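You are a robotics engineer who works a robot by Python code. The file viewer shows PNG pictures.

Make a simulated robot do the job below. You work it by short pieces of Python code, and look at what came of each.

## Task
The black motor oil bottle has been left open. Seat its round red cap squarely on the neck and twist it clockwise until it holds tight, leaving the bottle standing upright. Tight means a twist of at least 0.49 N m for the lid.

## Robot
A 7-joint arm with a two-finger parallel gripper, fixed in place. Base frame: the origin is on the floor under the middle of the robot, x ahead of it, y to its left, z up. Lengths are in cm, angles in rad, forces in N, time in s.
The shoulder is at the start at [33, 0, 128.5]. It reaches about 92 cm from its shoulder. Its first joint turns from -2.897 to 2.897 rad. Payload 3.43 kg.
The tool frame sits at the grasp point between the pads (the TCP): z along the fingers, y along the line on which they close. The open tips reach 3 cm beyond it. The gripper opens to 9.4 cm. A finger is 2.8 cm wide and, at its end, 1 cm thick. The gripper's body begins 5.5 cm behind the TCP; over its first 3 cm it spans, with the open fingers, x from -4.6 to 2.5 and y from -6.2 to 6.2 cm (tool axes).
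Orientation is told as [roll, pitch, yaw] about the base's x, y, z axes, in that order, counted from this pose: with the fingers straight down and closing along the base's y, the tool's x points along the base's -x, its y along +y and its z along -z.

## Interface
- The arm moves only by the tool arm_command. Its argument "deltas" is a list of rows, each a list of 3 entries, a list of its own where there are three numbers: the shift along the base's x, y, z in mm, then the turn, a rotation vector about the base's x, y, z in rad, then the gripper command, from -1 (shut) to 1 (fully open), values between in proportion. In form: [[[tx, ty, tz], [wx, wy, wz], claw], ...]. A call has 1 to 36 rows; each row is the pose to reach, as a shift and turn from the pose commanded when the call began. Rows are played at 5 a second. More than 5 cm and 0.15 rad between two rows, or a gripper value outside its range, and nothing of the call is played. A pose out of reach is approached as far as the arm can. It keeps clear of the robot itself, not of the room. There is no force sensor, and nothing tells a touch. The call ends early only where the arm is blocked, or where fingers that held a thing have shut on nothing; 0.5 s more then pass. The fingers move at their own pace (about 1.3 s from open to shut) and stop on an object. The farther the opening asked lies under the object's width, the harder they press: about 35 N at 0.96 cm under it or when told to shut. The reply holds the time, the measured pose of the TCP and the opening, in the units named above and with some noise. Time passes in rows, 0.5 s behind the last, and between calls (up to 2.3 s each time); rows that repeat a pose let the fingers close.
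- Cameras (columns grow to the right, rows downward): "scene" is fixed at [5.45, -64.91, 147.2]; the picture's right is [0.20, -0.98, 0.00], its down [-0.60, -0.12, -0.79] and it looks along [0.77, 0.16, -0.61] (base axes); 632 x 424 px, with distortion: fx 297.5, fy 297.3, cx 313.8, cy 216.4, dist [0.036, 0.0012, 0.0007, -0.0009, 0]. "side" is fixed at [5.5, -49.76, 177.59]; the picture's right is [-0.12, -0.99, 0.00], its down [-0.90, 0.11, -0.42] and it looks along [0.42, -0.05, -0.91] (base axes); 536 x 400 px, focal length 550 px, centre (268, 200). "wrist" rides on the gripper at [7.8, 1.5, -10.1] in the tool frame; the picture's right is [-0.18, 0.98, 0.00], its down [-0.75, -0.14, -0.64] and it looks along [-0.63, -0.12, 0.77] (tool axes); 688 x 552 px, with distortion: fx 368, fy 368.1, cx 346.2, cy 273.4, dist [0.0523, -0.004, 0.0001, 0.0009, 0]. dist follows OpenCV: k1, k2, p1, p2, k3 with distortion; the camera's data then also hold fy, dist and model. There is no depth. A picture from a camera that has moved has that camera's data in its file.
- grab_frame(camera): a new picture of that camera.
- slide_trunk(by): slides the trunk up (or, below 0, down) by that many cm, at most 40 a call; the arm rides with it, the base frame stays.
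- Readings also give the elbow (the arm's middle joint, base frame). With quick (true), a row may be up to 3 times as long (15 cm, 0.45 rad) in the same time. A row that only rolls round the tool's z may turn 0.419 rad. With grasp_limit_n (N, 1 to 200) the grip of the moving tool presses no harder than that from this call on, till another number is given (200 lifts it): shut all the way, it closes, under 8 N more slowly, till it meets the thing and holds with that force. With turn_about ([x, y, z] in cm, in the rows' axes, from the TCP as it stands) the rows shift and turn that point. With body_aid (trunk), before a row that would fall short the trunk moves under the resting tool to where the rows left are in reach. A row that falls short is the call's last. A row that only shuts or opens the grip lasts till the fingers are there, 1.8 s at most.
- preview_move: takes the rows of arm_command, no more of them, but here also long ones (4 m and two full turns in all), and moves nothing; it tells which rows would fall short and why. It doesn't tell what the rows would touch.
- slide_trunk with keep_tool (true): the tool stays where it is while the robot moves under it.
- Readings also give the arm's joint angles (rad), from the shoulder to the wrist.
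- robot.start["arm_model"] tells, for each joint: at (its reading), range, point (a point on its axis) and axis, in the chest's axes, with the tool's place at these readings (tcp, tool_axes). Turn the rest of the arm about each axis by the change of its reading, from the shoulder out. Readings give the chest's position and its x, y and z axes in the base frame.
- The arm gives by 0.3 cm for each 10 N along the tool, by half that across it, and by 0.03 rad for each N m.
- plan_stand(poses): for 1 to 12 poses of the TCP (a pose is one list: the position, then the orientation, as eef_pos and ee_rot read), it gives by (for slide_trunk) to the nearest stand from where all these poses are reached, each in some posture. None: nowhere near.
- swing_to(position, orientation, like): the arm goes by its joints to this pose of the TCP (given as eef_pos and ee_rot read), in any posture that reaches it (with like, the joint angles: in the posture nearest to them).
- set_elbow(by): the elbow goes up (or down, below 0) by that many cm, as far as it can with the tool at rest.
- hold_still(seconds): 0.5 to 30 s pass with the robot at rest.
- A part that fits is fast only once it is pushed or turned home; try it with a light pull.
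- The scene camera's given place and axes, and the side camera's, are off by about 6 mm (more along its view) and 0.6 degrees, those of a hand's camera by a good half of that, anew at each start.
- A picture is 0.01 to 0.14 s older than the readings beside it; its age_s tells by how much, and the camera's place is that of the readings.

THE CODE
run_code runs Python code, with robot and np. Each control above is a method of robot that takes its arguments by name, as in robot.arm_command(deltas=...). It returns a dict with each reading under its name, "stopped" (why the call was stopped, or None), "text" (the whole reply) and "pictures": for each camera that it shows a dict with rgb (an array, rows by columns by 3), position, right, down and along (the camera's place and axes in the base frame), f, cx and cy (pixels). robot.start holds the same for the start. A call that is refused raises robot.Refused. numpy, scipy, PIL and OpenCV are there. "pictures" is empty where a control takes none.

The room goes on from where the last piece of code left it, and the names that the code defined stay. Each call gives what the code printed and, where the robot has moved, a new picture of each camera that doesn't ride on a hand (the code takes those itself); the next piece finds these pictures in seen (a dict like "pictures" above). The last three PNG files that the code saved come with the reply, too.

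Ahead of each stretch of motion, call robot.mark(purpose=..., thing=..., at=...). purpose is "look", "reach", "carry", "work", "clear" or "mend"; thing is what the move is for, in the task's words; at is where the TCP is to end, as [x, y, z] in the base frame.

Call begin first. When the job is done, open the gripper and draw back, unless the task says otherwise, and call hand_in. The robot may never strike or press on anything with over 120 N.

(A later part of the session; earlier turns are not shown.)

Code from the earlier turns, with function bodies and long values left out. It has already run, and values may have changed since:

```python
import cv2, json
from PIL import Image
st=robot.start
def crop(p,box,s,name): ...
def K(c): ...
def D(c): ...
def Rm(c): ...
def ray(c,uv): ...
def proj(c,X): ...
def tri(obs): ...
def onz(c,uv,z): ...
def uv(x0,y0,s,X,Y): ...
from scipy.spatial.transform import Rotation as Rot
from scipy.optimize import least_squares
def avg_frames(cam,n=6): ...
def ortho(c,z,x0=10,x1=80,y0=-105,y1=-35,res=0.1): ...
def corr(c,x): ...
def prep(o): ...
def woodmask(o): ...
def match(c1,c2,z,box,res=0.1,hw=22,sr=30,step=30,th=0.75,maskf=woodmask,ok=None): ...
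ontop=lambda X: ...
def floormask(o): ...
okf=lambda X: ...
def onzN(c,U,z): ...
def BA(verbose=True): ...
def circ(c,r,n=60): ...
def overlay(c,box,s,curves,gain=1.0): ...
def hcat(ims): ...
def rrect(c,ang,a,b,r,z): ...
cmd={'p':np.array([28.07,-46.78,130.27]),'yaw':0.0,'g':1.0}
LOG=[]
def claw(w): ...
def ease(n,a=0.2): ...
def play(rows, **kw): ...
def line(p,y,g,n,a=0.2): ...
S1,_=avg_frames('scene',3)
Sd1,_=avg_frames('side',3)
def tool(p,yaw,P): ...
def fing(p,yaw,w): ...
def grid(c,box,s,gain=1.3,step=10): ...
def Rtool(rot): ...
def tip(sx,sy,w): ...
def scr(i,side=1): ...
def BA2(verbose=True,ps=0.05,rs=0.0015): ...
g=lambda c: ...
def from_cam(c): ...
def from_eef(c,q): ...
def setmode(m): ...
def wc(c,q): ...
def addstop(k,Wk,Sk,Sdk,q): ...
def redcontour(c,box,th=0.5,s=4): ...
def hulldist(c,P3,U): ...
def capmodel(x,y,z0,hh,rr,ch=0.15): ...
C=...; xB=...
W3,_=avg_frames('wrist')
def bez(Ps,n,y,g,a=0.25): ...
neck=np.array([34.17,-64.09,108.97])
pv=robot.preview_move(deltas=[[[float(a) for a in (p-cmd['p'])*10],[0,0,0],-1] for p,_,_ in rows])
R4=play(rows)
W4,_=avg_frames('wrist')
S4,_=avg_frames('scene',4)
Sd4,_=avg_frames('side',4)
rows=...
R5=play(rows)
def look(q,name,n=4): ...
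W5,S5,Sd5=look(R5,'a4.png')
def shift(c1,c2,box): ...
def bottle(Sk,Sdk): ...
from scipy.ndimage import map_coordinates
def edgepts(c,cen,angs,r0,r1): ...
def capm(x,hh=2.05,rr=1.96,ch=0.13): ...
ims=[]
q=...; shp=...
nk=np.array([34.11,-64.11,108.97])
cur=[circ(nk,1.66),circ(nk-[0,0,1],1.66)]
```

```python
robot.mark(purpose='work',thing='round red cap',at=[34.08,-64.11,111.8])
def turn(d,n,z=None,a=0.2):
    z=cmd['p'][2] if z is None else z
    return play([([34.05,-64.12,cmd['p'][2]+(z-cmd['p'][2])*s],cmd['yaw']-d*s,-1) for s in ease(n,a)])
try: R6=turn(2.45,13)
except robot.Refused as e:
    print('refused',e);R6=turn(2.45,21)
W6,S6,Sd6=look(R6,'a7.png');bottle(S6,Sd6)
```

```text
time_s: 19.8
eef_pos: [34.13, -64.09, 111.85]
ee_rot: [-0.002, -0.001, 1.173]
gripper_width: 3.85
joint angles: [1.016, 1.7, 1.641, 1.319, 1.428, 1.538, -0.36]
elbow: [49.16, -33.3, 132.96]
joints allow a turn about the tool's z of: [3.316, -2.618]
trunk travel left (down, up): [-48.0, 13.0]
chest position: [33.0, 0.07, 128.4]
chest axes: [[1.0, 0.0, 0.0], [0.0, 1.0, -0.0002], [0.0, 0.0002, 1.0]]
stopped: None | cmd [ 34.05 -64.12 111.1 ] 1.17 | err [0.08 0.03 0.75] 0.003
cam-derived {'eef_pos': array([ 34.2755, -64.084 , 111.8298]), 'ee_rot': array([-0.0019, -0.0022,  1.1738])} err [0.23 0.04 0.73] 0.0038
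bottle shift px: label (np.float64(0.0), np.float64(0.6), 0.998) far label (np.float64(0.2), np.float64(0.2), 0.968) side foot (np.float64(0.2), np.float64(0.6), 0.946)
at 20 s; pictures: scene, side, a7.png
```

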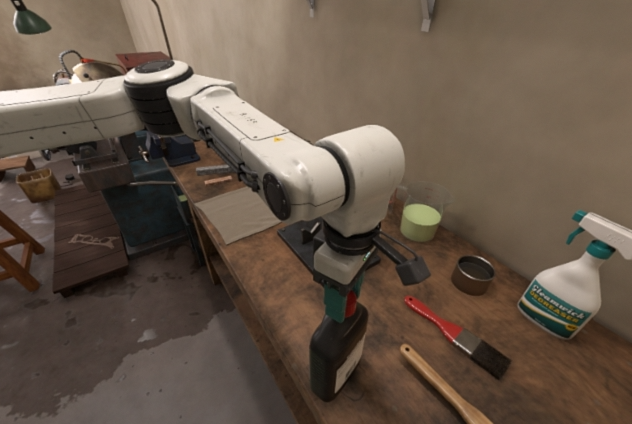

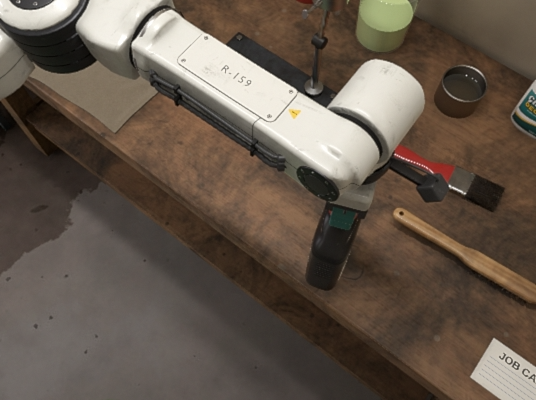

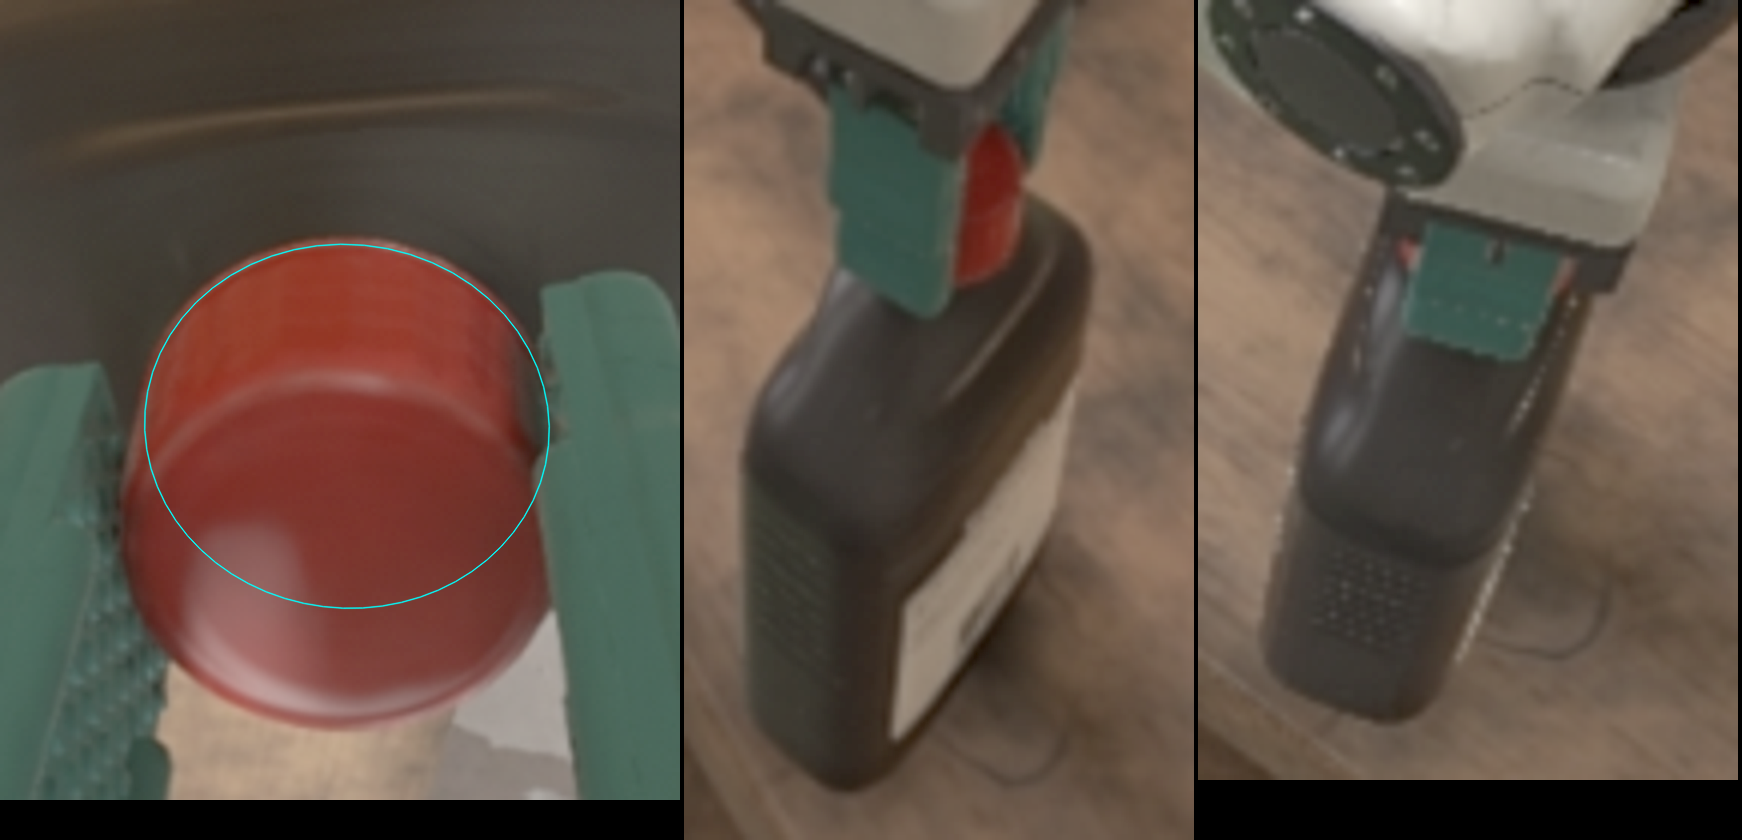

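```python
def yerr(r): return (r['ee_rot'][2]-cmd['yaw']+np.pi)%(2*np.pi)-np.pi
import io,contextlib
def step(d,n,z):
    with contextlib.redirect_stdout(io.StringIO()):
        try: r=turn(d,n,z,0.25)
        except robot.Refused: r=turn(d,int(np.ceil(d/0.11)),z,0.25)
    Sk=robot.grab_frame(camera='scene')['pictures']['scene']
    sh=shift(S1,Sk,(330,355,352,398))
    print('turned',round(3.62-cmd['yaw'],2),'pos',r['eef_pos'],'dz',round(r['eef_pos'][2]-cmd['p'][2],2),'yawerr',round(yerr(r),4),'rot',r['ee_rot'],'w',r['gripper_width'],'q7',r['joint angles'][6],'bottle',sh,r['stopped'],r['time_s'])
    return r,sh
for d,n,z in [(0.8,8,110.92),(0.5,5,110.86),(0.5,5,110.8),(0.45,4,110.76),(0.45,4,110.73),(0.45,4,110.7)]:
    R7,sh=step(d,n,z)
    if R7['stopped'] or yerr(R7)>0.009 or abs(sh[0])>1.0 or abs(sh[1]-.5)>1.0 or sh[2]<0.97: break
W7,S7,Sd7=look(R7,'a8.png');bottle(S7,Sd7);print(R7['text'])
```

```text
turned 3.25 pos [34.1, -64.13, 111.8] dz 0.88 yawerr 0.004 rot [-0.001, -0.006, 0.374] w 3.85 q7 0.438 bottle (np.float64(0.2), np.float64(0.4), 0.998) None 21.7
turned 3.75 pos [34.13, -64.09, 111.77] dz 0.91 yawerr 0.006 rot [-0.003, -0.003, -0.124] w 3.85 q7 0.934 bottle (np.float64(0.0), np.float64(0.6), 0.998) None 23.1
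turned 4.25 pos [34.02, -64.18, 111.78] dz 0.98 yawerr 0.003 rot [-0.002, -0.005, -0.627] w 3.85 q7 1.431 bottle (np.float64(0.0), np.float64(0.6), 0.996) None 24.3
turned 4.7 pos [33.89, -64.26, 111.81] dz 1.05 yawerr 0.011 rot [-0.003, -0.004, -1.069] w 3.85 q7 1.876 bottle (np.float64(-8.0), np.float64(2.8), 0.805) None 25.5
cam-derived {'eef_pos': array([ 34.0303, -64.1929, 111.6859]), 'ee_rot': array([-0.0039, -0.0051, -1.0685])} err [-0.02 -0.07  0.93] 0.0115
bottle shift px: label (np.float64(-8.0), np.float64(2.8), 0.805) far label (np.float64(4.4), np.float64(3.6), 0.847) side foot (np.float64(-6.8), np.float64(-0.8), 0.825)
time_s: 25.5
eef_pos: [33.89, -64.26, 111.81]
ee_rot: [-0.003, -0.004, -1.069]
gripper_width: 3.85
joint angles: [1.012, 1.656, 1.583, 1.323, 1.487, 1.574, 1.876]
elbow: [49.34, -33.47, 131.31]
joints allow a turn about the tool's z of: [1.047, -4.887]
trunk travel left (down, up): [-48.0, 13.0]
chest position: [32.97, 0.07, 128.4]
chest axes: [[1.0, -0.0002, 0.0001], [0.0002, 1.0, -0.0002], [-0.0001, 0.0002, 1.0]]
at 26 s; pictures: scene, side, a8.png
```

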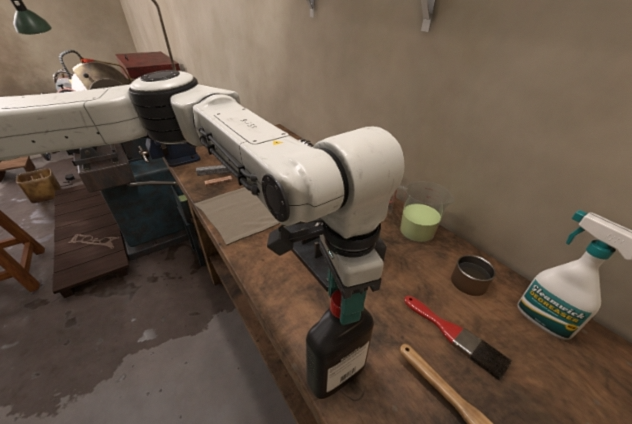

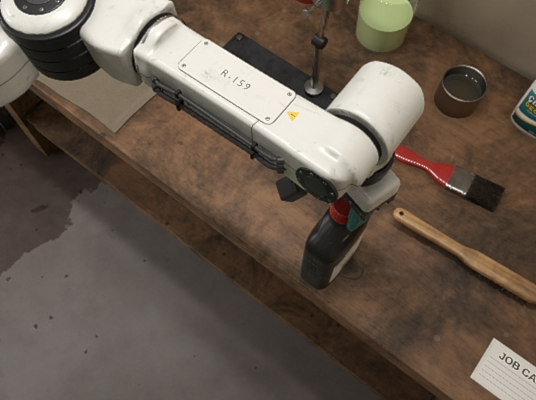

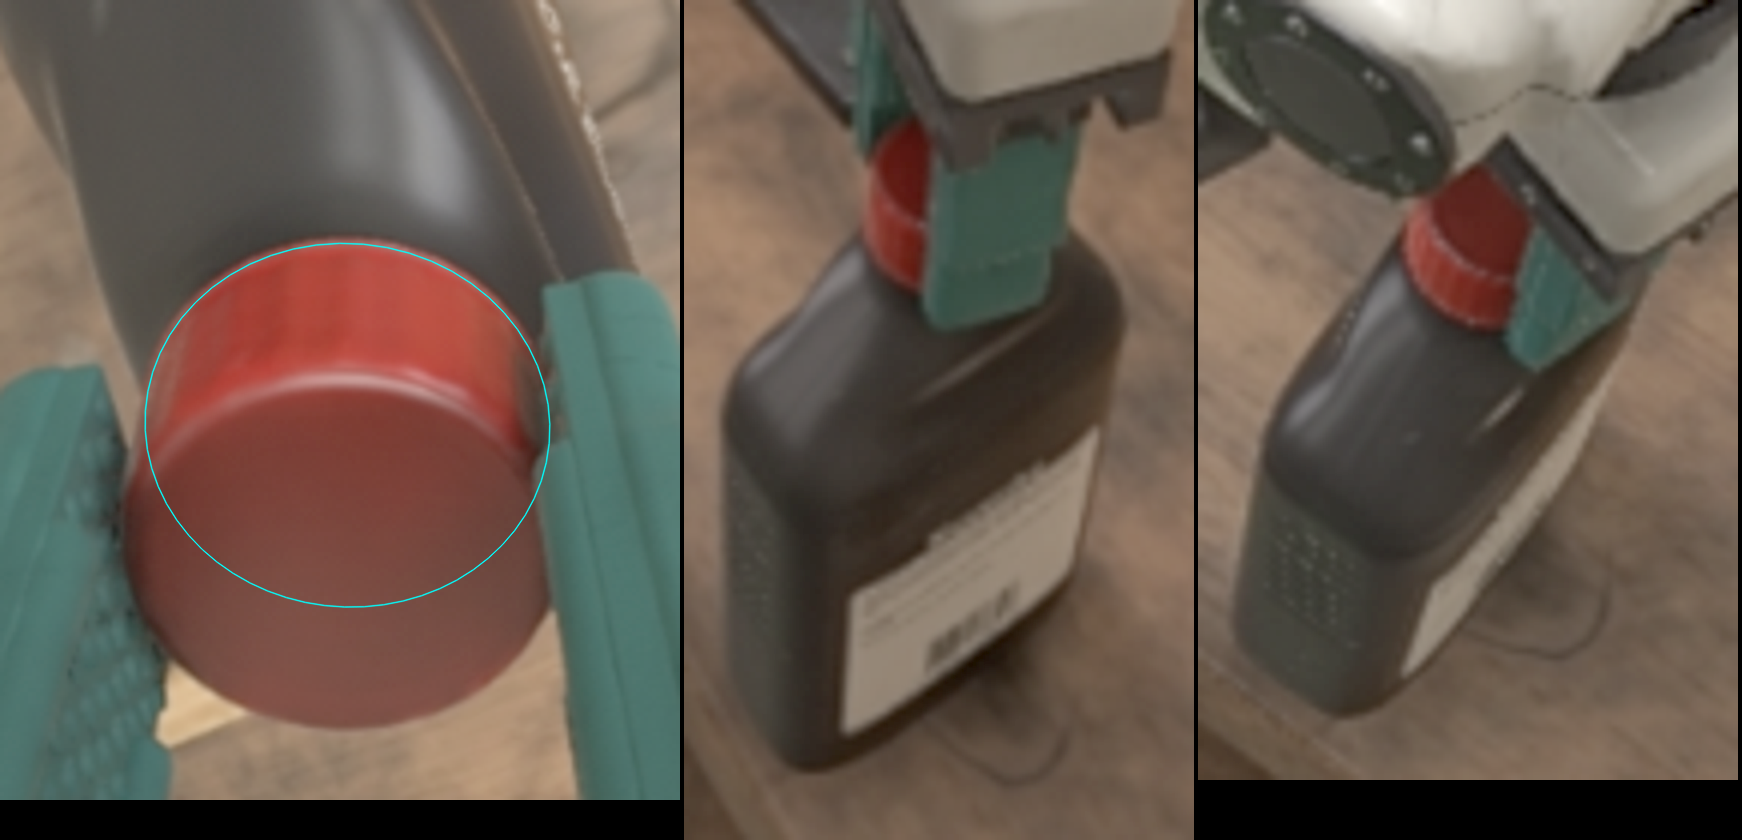

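```python
cS=corr(S1,xB[:6]);cSd=corr(Sd1,xB[6:12])
bc0=np.array([34.11,-64.11]);ang0=-0.52
def plane(x,hw=2.45):
    a,z=np.meshgrid(np.arange(-4.4,4.4,0.08),np.arange(100.5,88.8,-0.08))
    th=ang0+x[2];e1=np.array([np.cos(th),np.sin(th)]);e2=np.array([np.sin(th),-np.cos(th)])
    XY=bc0+x[:2]+a[...,None]*e1+hw*e2
    return np.dstack([XY,z])
def samp(img,cam,Pw):
    u=proj(cam,Pw.reshape(-1,3));g=cv2.cvtColor(img['rgb'],cv2.COLOR_RGB2GRAY).astype(float)
    v=map_coordinates(g,[u[:,1],u[:,0]],order=1).reshape(Pw.shape[:2]);v=cv2.GaussianBlur(v,(0,0),2)
    return (v-v.mean())/v.std()
def bpose(Sk,x0,ref,xref,free=True):
    T=samp(ref,cS,plane(np.array(xref)))
    f=lambda x:np.r_[(samp(Sk,cS,plane(x-1))-T).ravel(),(x[:2]-1-np.array(x0[:2]))*10]
    s=least_squares(f,np.array(x0)+1,diff_step=2e-3);return s.x-1,np.std(s.fun)
b7,e=bpose(S7,[-0.1,-0.05,-0.3],S5,[0,0,0]);print(b7,np.degrees(b7[2]),e)
def capedge(Wk):
    a=edgepts(Wk,(336,196),np.radians(np.arange(-130,-50,4)),40,58);b=edgepts(Wk,(336,225),np.radians(np.arange(60,120,4)),40,66)
    return a.mean(0).round(2),b.mean(0).round(2)
for Wk in (W3,W4,W5,W6,W7): print(capedge(Wk))
am=st['arm_model']
def fk(q):
    R=np.eye(3);t=np.zeros(3)
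    for a,pt,ax,qq in zip(am['at'],am['point'],am['axis'],q):
        Rj=Rot.from_rotvec(np.array(ax)/np.linalg.norm(ax)*(qq-a)).as_matrix();pt=np.array(pt)
        t=t+R@(pt-Rj@pt);R=R@Rj
    return t+R@np.array(am['tcp']),R@np.array(am['tool_axes']).T
for c_,r_ in LOG:
    p_,R_=fk(r_['joint angles']);CA=np.array(r_['chest axes']).T
    e_=Rot.from_matrix(CA@R_@np.diag([-1,1,-1.])).as_euler('xyz')
    print(round(c_['yaw'],2),(CA@p_+r_['chest position']-c_['p']).round(2),e_[:2].round(4),round((e_[2]-c_['yaw']+np.pi)%(2*np.pi)-np.pi,4),round((r_['ee_rot'][2]-c_['yaw']+np.pi)%(2*np.pi)-np.pi,4))
def bcur(x): return [rrect(bc0+x[:2],ang0+x[2],5.2,2.45,1.2,z) for z in (88.5,104)]
Image.fromarray(hcat([overlay(corr(a,xx),bx,5,bcur(np.array(x)),1.5) for a,xx,bx,x in [(S5,xB[:6],(300,290,385,410),[0,0,0]),(S7,xB[:6],(300,290,385,410),b7),(Sd5,xB[6:12],(295,180,375,300),[0,0,0]),(Sd7,xB[6:12],(295,180,375,300),b7)]])).save('a9.png')
Image.fromarray(W7['rgb']).save('b9.png')
```

```text
[-0.0939  0.1561 -0.3182] -18.231135995678063 0.13558606772601842
(array([334.38, 153.37]), array([337.61, 270.44]))
(array([334.37, 153.06]), array([337.61, 270.53]))
(array([334.38, 152.94]), array([337.59, 270.44]))
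(array([334.38, 152.83]), array([337.66, 270.89]))
(array([334.42, 153.01]), array([337.7 , 270.04]))
3.62 [-0.02  0.02  0.04] [ 0.003  -0.0037] -0.0012 0.0012
3.62 [-0.04  0.05 -0.01] [ 0.0036 -0.0051] -0.0013 -0.0008
3.62 [-0.05  0.05 -0.03] [ 0.0021 -0.0029] -0.0055 -0.0028
3.62 [ 0.06  0.04 -0.01] [ 0.0004 -0.0044] -0.0044 -0.0028
3.62 [ 0.01 -0.    0.86] [ 0.0008 -0.0028] -0.0031 -0.0028
1.17 [-0.02  0.06  0.73] [-0.0009 -0.0021] 0.0037 0.003
0.37 [-0.01 -0.01  0.82] [ 0.0004 -0.0059] 0.0052 0.004
-0.13 [-0.01  0.04  0.8 ] [-0.0021 -0.0036] 0.0028 0.006
-0.63 [-0.02 -0.02  0.92] [-0.0024 -0.0063] 0.0048 0.003
-1.08 [-0.15 -0.05  0.92] [-0.0051 -0.0038] 0.0105 0.011
at 26 s; pictures: a9.png, b9.png
```

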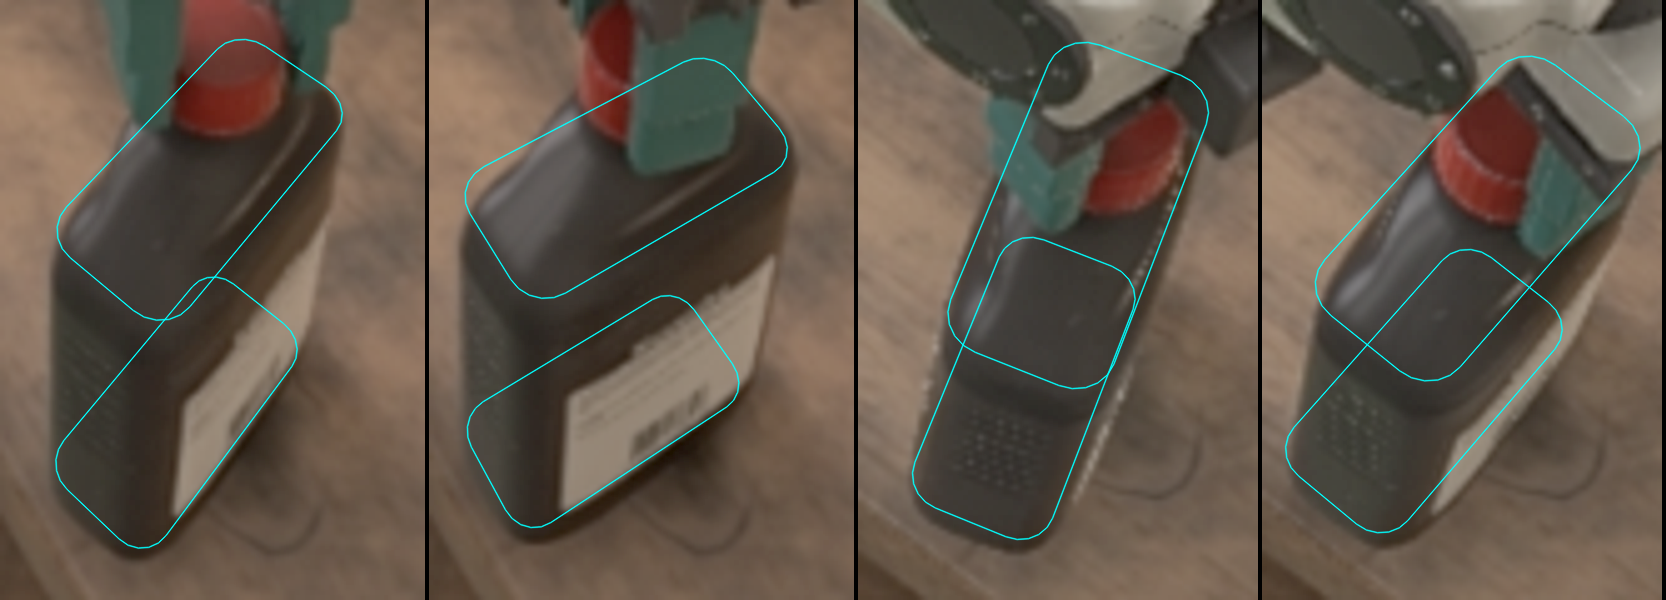

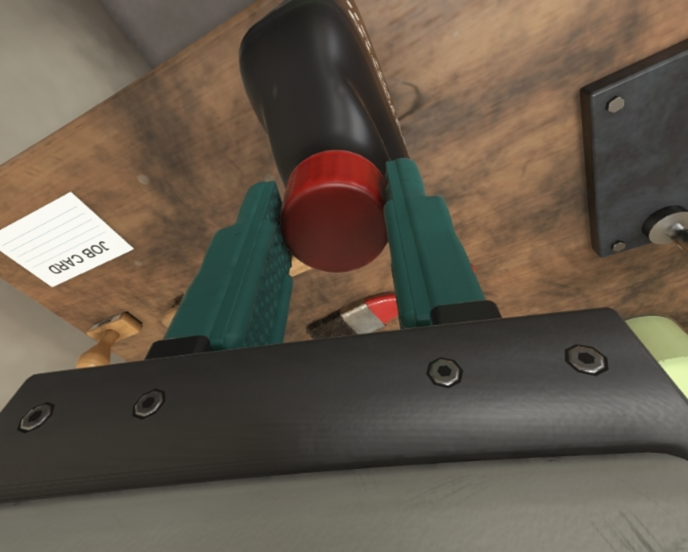

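```python
y0=cmd['yaw']
rows=[([34.02,-64.13,z],y0-d,-1) for z,d in [(110.5,0),(110.2,0),(110.0,0.0),(110.0,0.02),(110.0,0.05),(110.0,0.07)]]
R8=play(rows)
W8,S8,Sd8=look(R8,'a10.png')
b8,e=bpose(S8,b7,S7,b7);print(b8,np.degrees(b8[2]),e,capedge(W8))
def fkerr(r_):
    p_,R_=fk(r_['joint angles']);CA=np.array(r_['chest axes']).T
    e_=Rot.from_matrix(CA@R_@np.diag([-1,1,-1.])).as_euler('xyz')
    print('fk err',(CA@p_+r_['chest position']-cmd['p']).round(2),e_[:2].round(4),round((e_[2]-cmd['yaw']+np.pi)%(2*np.pi)-np.pi,4))
fkerr(R8)
print('bottle in wrist',shift(W7,W8,(232,20,262,80)),shift(W7,W8,(345,10,390,90)),'ribs',shift(W7,W8,(310,156,365,178)))
Image.fromarray(hcat([overlay(c,(220,0,440,290),3,[],1.5) for c in (W7,W8)])).save('b10.png')
```

```text
time_s: 27.2
eef_pos: [33.94, -64.31, 111.8]
ee_rot: [0.001, -0.007, -1.141]
gripper_width: 3.85
joint angles: [1.016, 1.655, 1.583, 1.318, 1.491, 1.576, 1.948]
elbow: [49.37, -33.37, 131.69]
joints allow a turn about the tool's z of: [1.047, -5.236]
trunk travel left (down, up): [-48.0, 13.0]
chest position: [33.06, 0.05, 128.47]
chest axes: [[1.0, 0.0001, 0.0003], [-0.0001, 1.0, -0.0007], [-0.0003, 0.0007, 1.0]]
stopped: None | cmd [ 34.02 -64.13 110.  ] -1.15 | err [-0.08 -0.18  1.8 ] 0.009
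cam-derived {'eef_pos': array([ 34.0224, -64.3032, 111.8669]), 'ee_rot': array([-0.0012, -0.007 , -1.14  ])} err [ 0.   -0.17  1.87] 0.01
[-0.0402  0.1816 -0.3529] -20.2170614322852 0.039040988798772935 (array([334.39, 152.83]), array([337.35, 270.64]))
fk err [-0.04 -0.17  1.77] [-0.002  -0.0068] 0.0099
bottle in wrist (np.float64(-2.6), np.float64(1.8), 0.994) (np.float64(-3.2), np.float64(-1.4), 0.948) ribs (np.float64(-0.2), np.float64(0.0), 0.986)
at 27 s; pictures: scene, side, a10.png, b10.png
```

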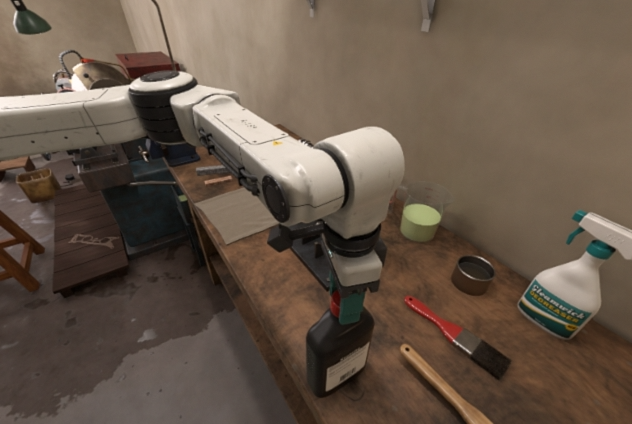

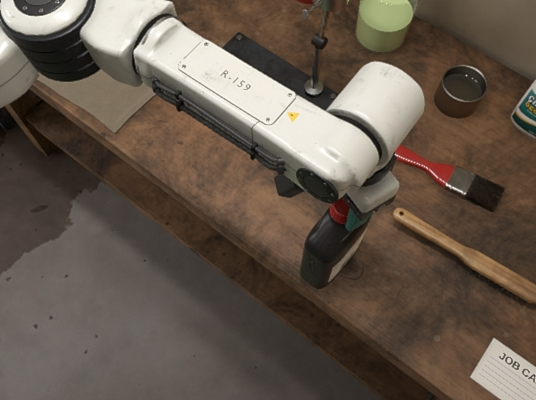

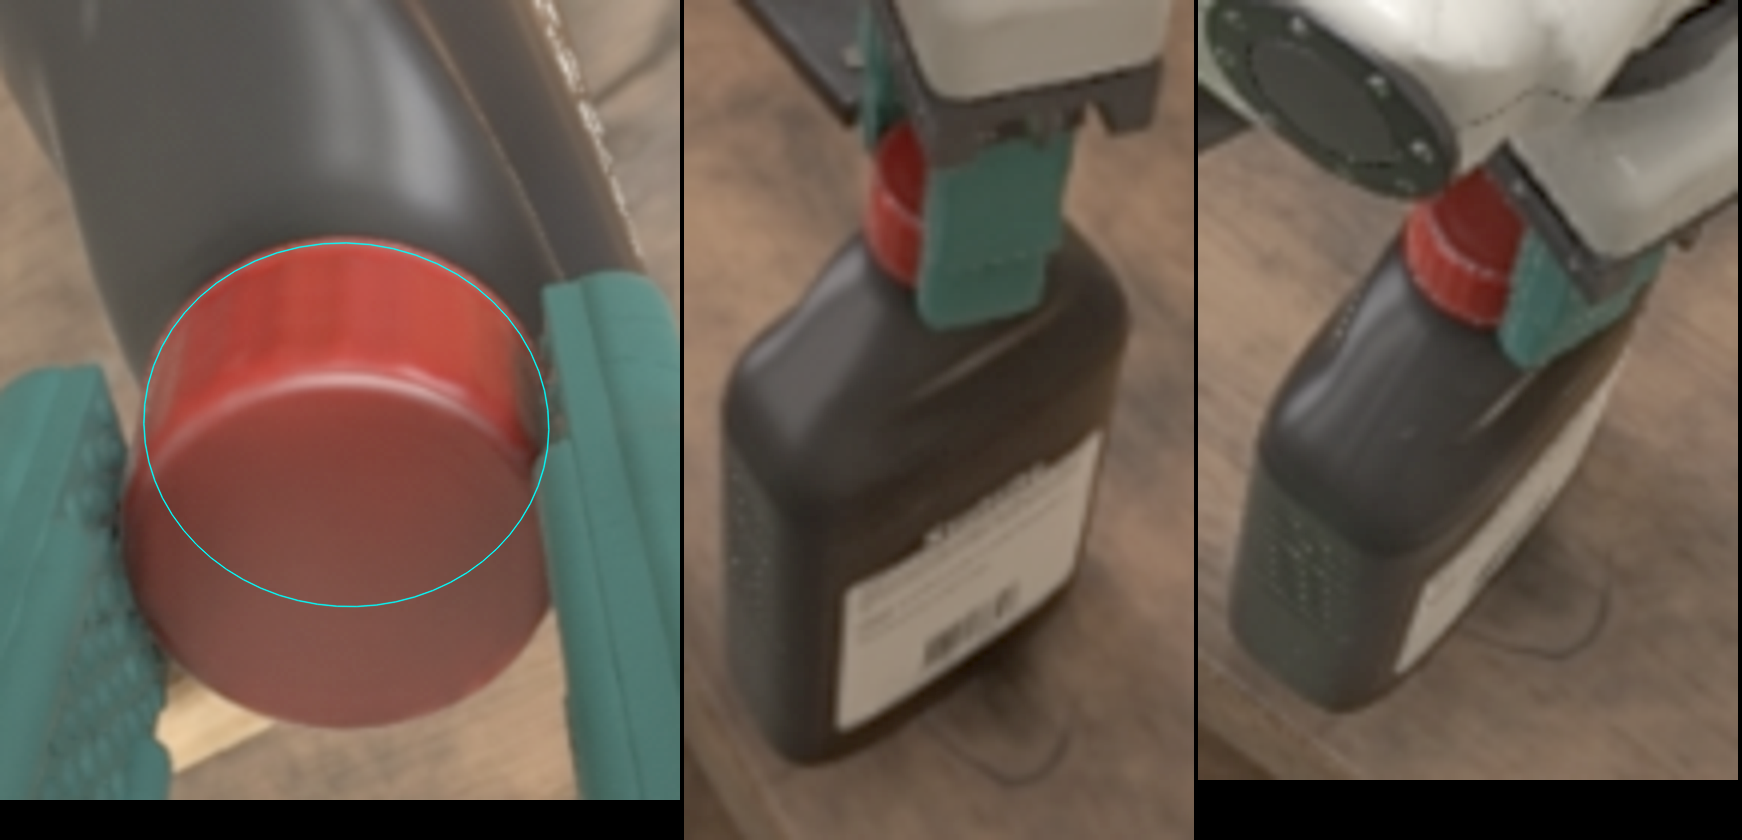

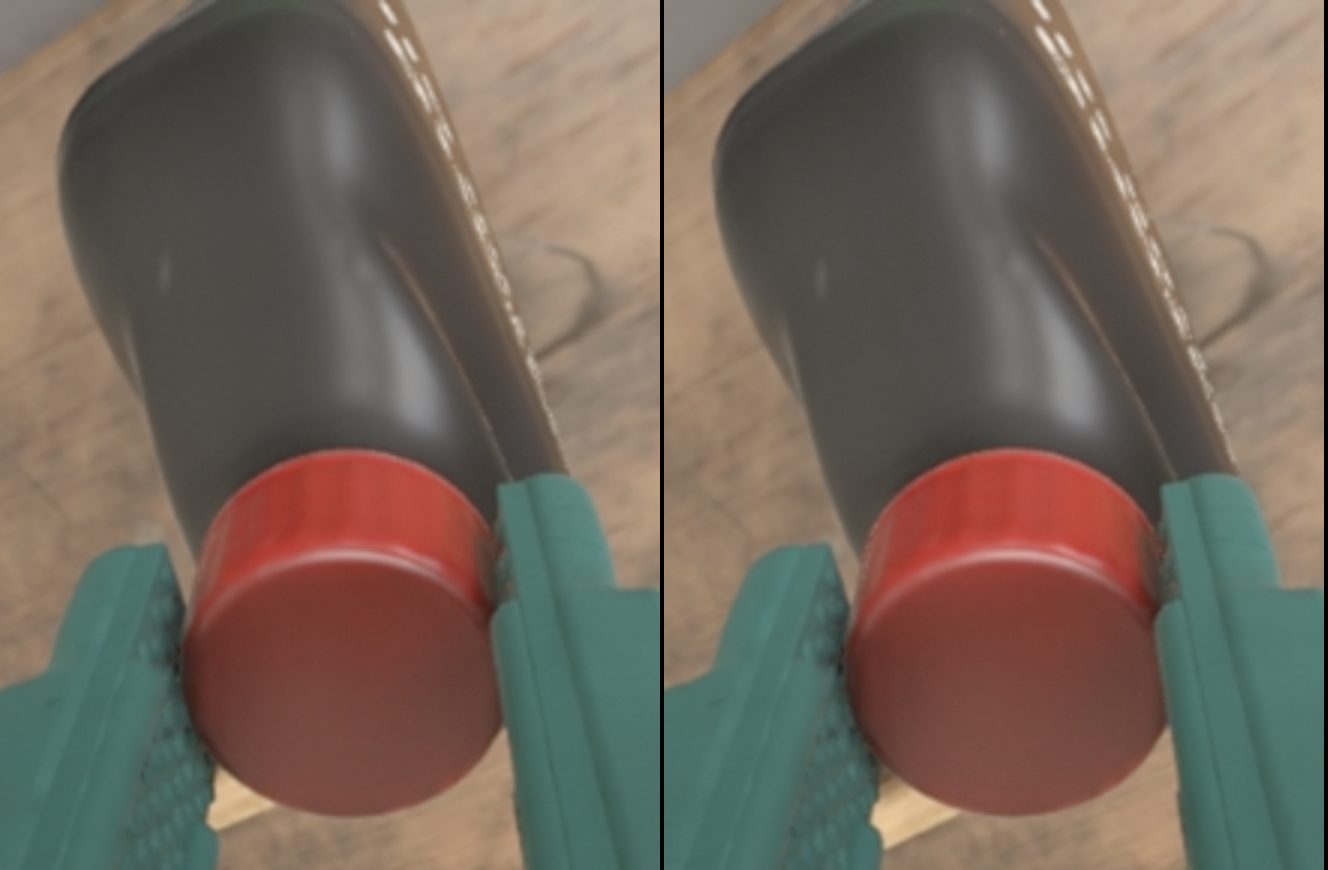

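```python
R9=robot.hold_still(seconds=1.0);print(R9['text'],yerr(R9));fkerr(R9)
W9,S9,Sd9=look(R9,'a11.png')
b9,e=bpose(S9,b8,S8,b8);print(b9,np.degrees(b9[2]),e,capedge(W9))
print('bottle in wrist',shift(W8,W9,(232,20,262,80)),shift(W8,W9,(345,10,390,90)),'ribs',shift(W8,W9,(310,156,365,178)),'card',shift(W8,W9,(20,200,130,280)),'plate',shift(W8,W9,(570,70,660,260)))
```

```text
time_s: 28.2
eef_pos: [33.94, -64.31, 111.8]
ee_rot: [-0.003, -0.007, -1.144]
gripper_width: 3.85
joint angles: [1.016, 1.655, 1.583, 1.318, 1.491, 1.576, 1.953]
elbow: [49.37, -33.37, 131.69]
trunk travel left (down, up): [-48.0, 13.0]
chest position: [33.06, 0.05, 128.47]
chest axes: [[1.0, 0.0, 0.0002], [0.0, 1.0, -0.0007], [-0.0002, 0.0007, 1.0]] 0.006000000000000227
fk err [-0.05 -0.17  1.77] [-0.0021 -0.0067] 0.0048
cam-derived {'eef_pos': array([ 33.9608, -64.3125, 111.834 ]), 'ee_rot': array([-0.0038, -0.0074, -1.1425])} err [-0.06 -0.18  1.83] 0.0075
[-0.0169  0.1866 -0.3642] -20.86641689862555 0.01773313861474972 (array([334.38, 152.79]), array([337.5 , 270.54]))
bottle in wrist (np.float64(0.2), np.float64(0.0), 0.999) (np.float64(0.2), np.float64(-0.2), 0.996) ribs (np.float64(0.0), np.float64(0.0), 0.993) card (np.float64(1.8), np.float64(1.0), 0.997) plate (np.float64(1.2), np.float64(-1.8), 0.995)
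at 28 s; pictures: scene, side, a11.png
```

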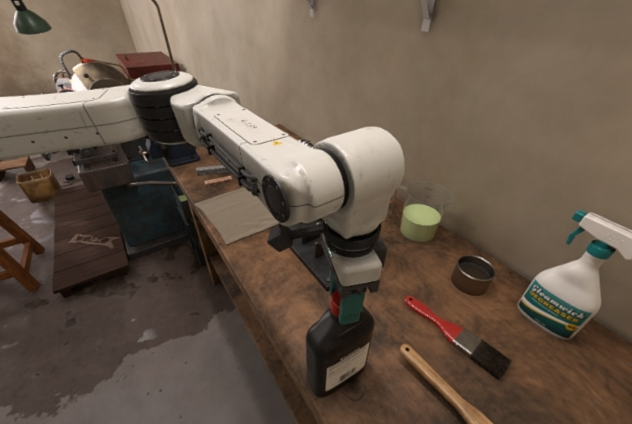

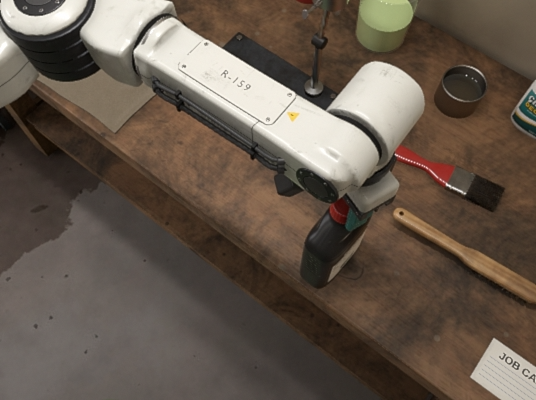

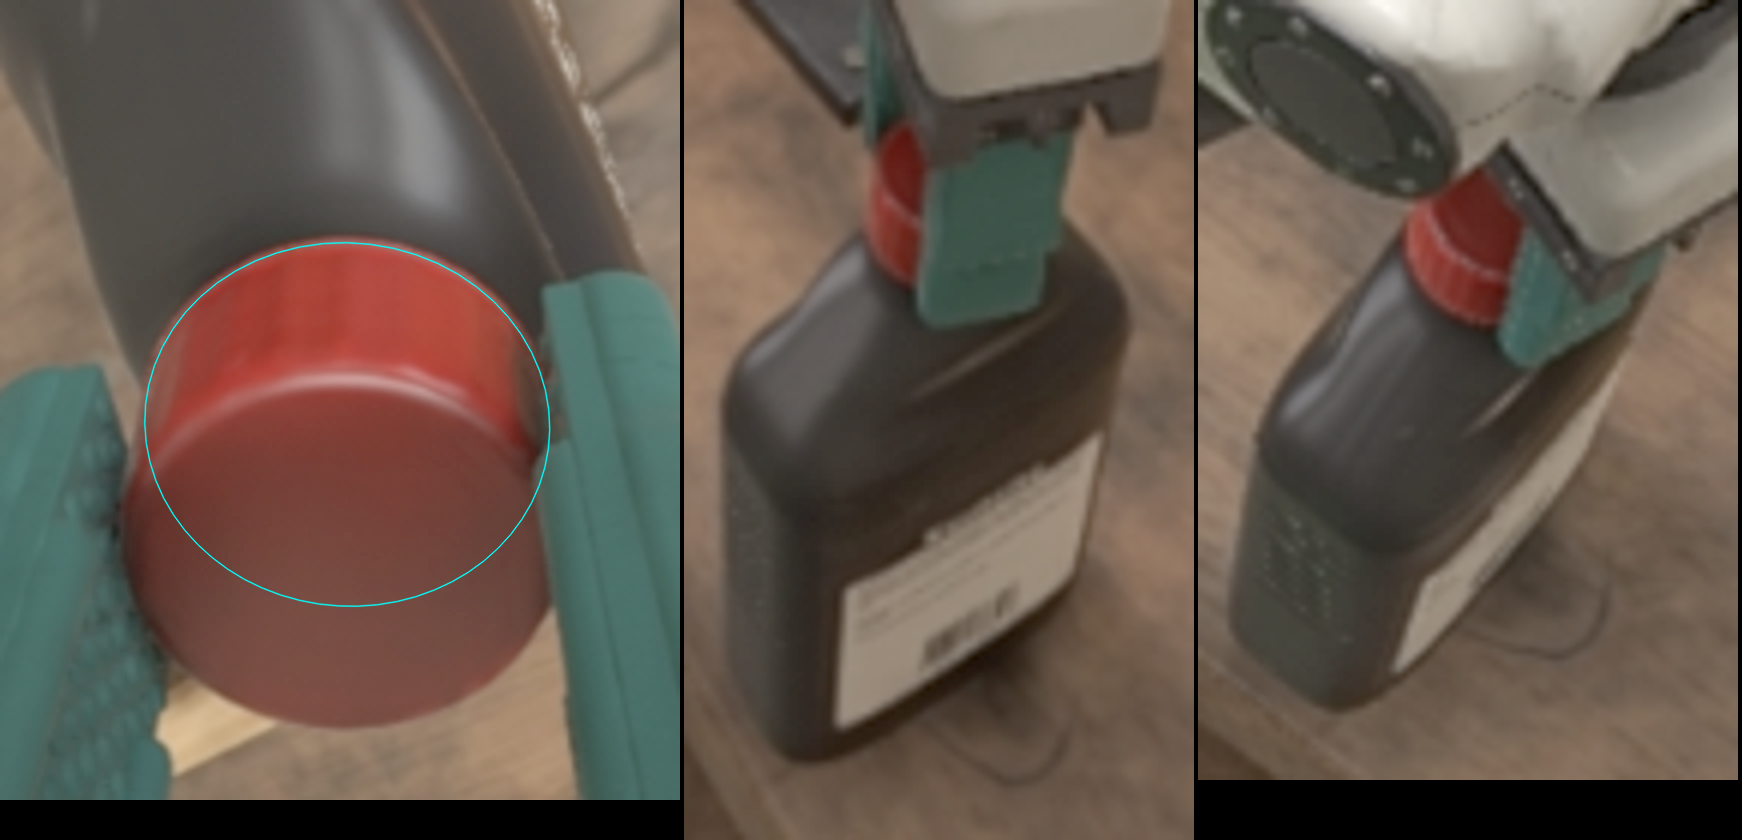

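```python
y0=cmd['yaw']
rows=[([34.04,-64.10,z],y0-d,-1) for z,d in [(109.75,0),(109.58,0),(109.58,0.08),(109.58,0.16),(109.58,0.20)]]
R10=play(rows);fkerr(R10)
W10,S10,Sd10=look(R10,'a12.png')
b10,e=bpose(S10,b9+[0,0,-.08],S9,b9);print(b10,np.degrees(b10[2]),e,capedge(W10))
print('bottle in wrist',shift(W9,W10,(232,20,262,80)),shift(W9,W10,(345,10,390,90)),'ribs',shift(W9,W10,(310,156,365,178)))
Image.fromarray(hcat([overlay(c,(200,0,440,290),3,[],1.5) for c in (W9,W10)])).save('b12.png')
```

```text
time_s: 29.4
eef_pos: [33.92, -64.21, 111.42]
ee_rot: [-0.002, -0.014, -1.331]
gripper_width: 3.82
joint angles: [1.011, 1.649, 1.585, 1.326, 1.501, 1.569, 2.135]
elbow: [49.6, -33.25, 131.25]
joints allow a turn about the tool's z of: [0.698, -5.411]
trunk travel left (down, up): [-48.0, 13.0]
chest position: [33.06, 0.04, 128.46]
chest axes: [[1.0, 0.0, 0.0003], [0.0, 1.0, -0.0006], [-0.0003, 0.0006, 1.0]]
stopped: None | cmd [ 34.04 -64.1  109.58] -1.35 | err [-0.12 -0.11  1.84] 0.019
fk err [ 0.06 -0.21  1.82] [-0.0006 -0.0125] 0.02
cam-derived {'eef_pos': array([ 34.0878, -64.2335, 111.3324]), 'ee_rot': array([-0.0025, -0.0138, -1.3306])} err [ 0.05 -0.13  1.75] 0.0194
[-0.0136  0.1853 -0.3909] -22.394434883460285 0.024892989162386307 (array([334.46, 155.69]), array([337.61, 277.33]))
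bottle in wrist (np.float64(-8.0), np.float64(8.0), 0.857) (np.float64(-6.0), np.float64(8.0), 0.681) ribs (np.float64(-6.6), np.float64(5.8), 0.91)
at 29 s; pictures: scene, side, a12.png, b12.png
```

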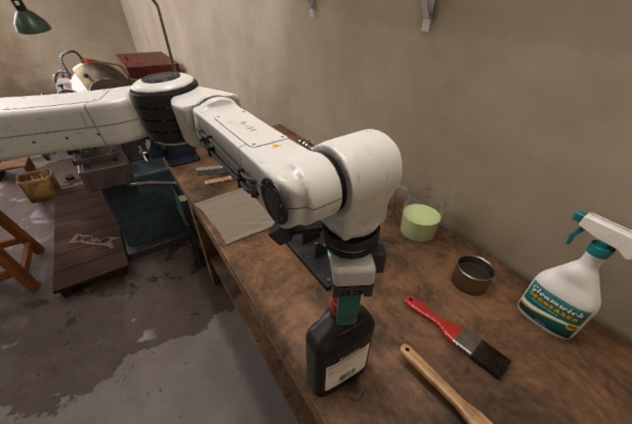

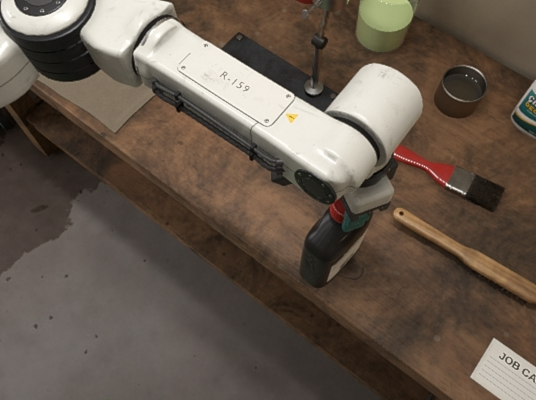

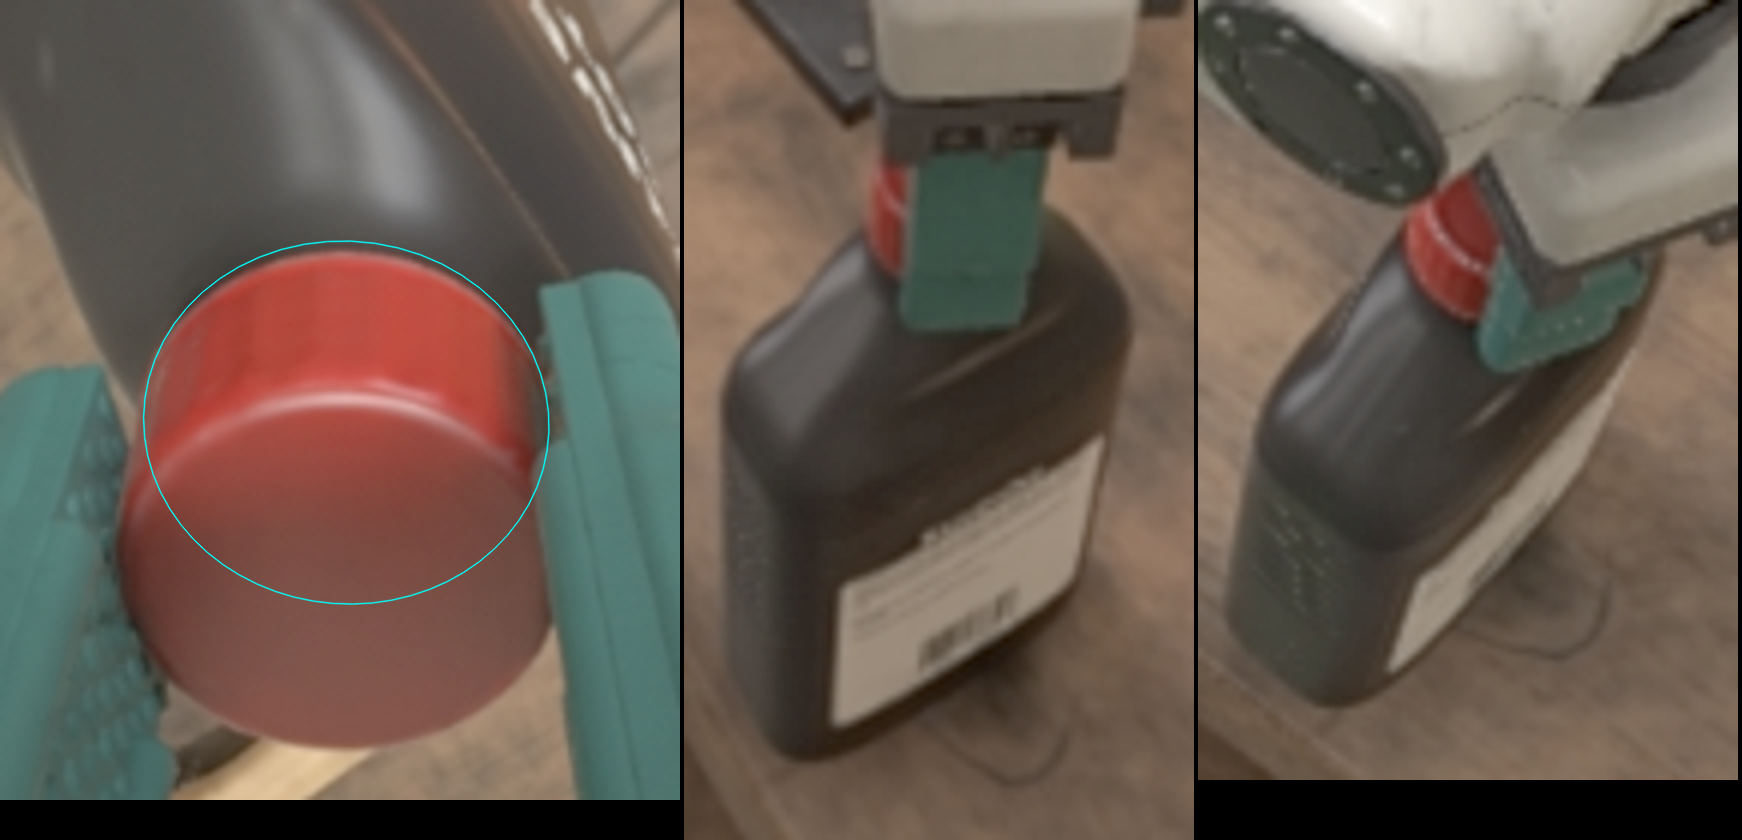

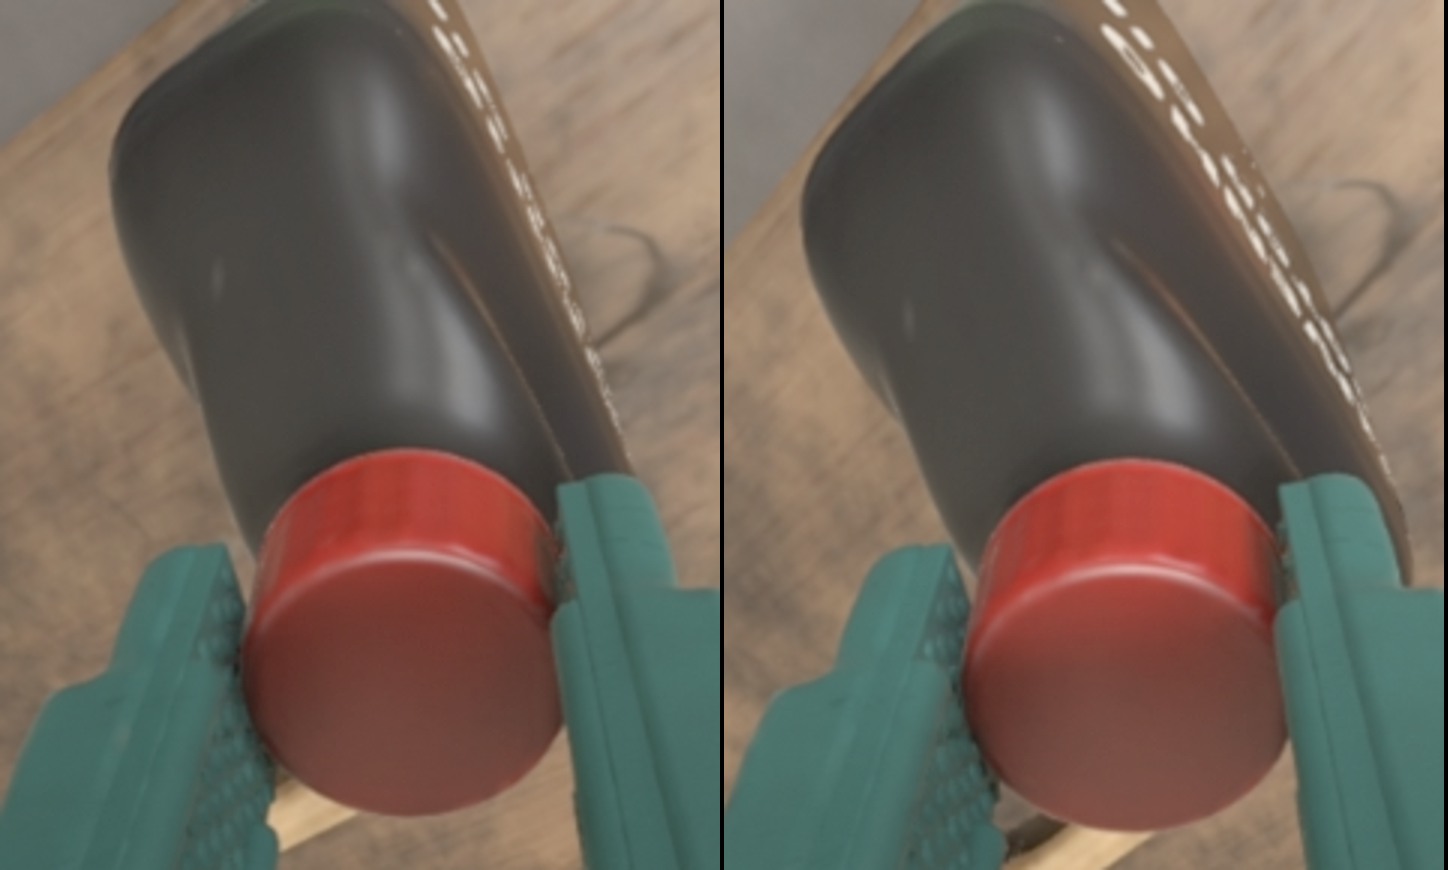

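```python
def unwrap(Wk,q):
    cw=wc(Wk,q);p=np.array(q['eef_pos']);yaw=from_cam(Wk)['ee_rot'][2]
    Uw=np.vstack([edgepts(Wk,(336,198),np.radians(np.arange(-165,-35,5)),38,58),edgepts(Wk,(336,227),np.radians(np.arange(30,140,5)),42,62)])
    f=lambda x:hulldist(cw,capm(np.r_[p+x-1,0,0],*shp),Uw)
    s=least_squares(f,[1,1,-2.2],diff_step=2e-3,loss='soft_l1',f_scale=.3);c0=p+s.x-1
    th,z=np.meshgrid(np.arange(-1.1,1.1,0.004),np.arange(0.25,1.6,0.01))
    P=np.dstack([c0[0]-1.96*np.cos(yaw+th),c0[1]-1.96*np.sin(yaw+th),c0[2]+z])
    u=proj(cw,P.reshape(-1,3)).reshape(th.shape+(2,)).astype(np.float32)
    o=cv2.remap(Wk['rgb'].astype(np.float32),u[...,0],u[...,1],cv2.INTER_CUBIC).sum(2)
    print((s.x-1).round(3),c0.round(2))
    return o-cv2.GaussianBlur(o,(0,0),25,sigmaY=0.1)
W10b,_=avg_frames('wrist',10)
us=[unwrap(a,b) for a,b in ((W7,R7),(W8,R8),(W9,R9),(W10b,R10))]
Image.fromarray(np.clip(128+12*np.vstack(us),0,255).astype(np.uint8)).resize((1100,1080)).save('a13.png')
def rel(a,b):
    a=a.mean(0);b=b.mean(0);cc=[np.corrcoef(a[120:430],b[120+k:430+k])[0,1] for k in range(-70,71)]
    return [(round((k-70)*0.004,3),round(cc[k],2)) for k in range(1,140) if cc[k]>cc[k-1] and cc[k]>cc[k+1]]
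print(rel(us[0],us[1]),rel(us[1],us[2]),rel(us[2],us[3]))
print('ages',W10['age_s'],W10b['age_s'])
for z in (103,104):
    for nm_,u9,u10 in (('scratch',uv(200,0,3,217,275),uv(200,0,3,184,318)),('dot',uv(200,0,3,399,31),uv(200,0,3,335,39))):
        a=onz(wc(W9,R9),u9,z+(2 if nm_=='scratch' else 0))[:2]-np.array(R9['eef_pos'][:2]);b=onz(wc(W10,R10),u10,z+(2 if nm_=='scratch' else 0))[:2]-np.array(R10['eef_pos'][:2])
        print(nm_,a,b,np.arctan2(*b[::-1])-np.arctan2(*a[::-1]))
```

```text
[-0.012 -0.    -3.31 ] [ 33.88 -64.26 108.5 ]
[-0.002  0.014 -3.296] [ 33.94 -64.3  108.5 ]
[-0.008  0.017 -3.284] [ 33.93 -64.29 108.52]
[ 0.001  0.018 -2.959] [ 33.92 -64.19 108.46]
[(-0.244, np.float64(0.54)), (0.012, np.float64(0.97)), (0.26, np.float64(0.57))] [(-0.26, np.float64(0.61)), (0.0, np.float64(1.0)), (0.252, np.float64(0.48))] [(-0.128, np.float64(0.67)), (0.12, np.float64(0.94))]
ages 0.02 0.02
scratch [-3.2792  2.1714] [-3.2083  2.2561] -0.027985101820168445
dot [-1.5161  5.1248] [-1.3243  5.1707] -0.03690400613851863
scratch [-3.1625  2.4677] [-3.0105  2.5671] -0.0434456412144173
dot [-1.5091  5.2264] [-1.2547  5.2829] -0.04790830768302645
at 29 s; pictures: a13.png
```

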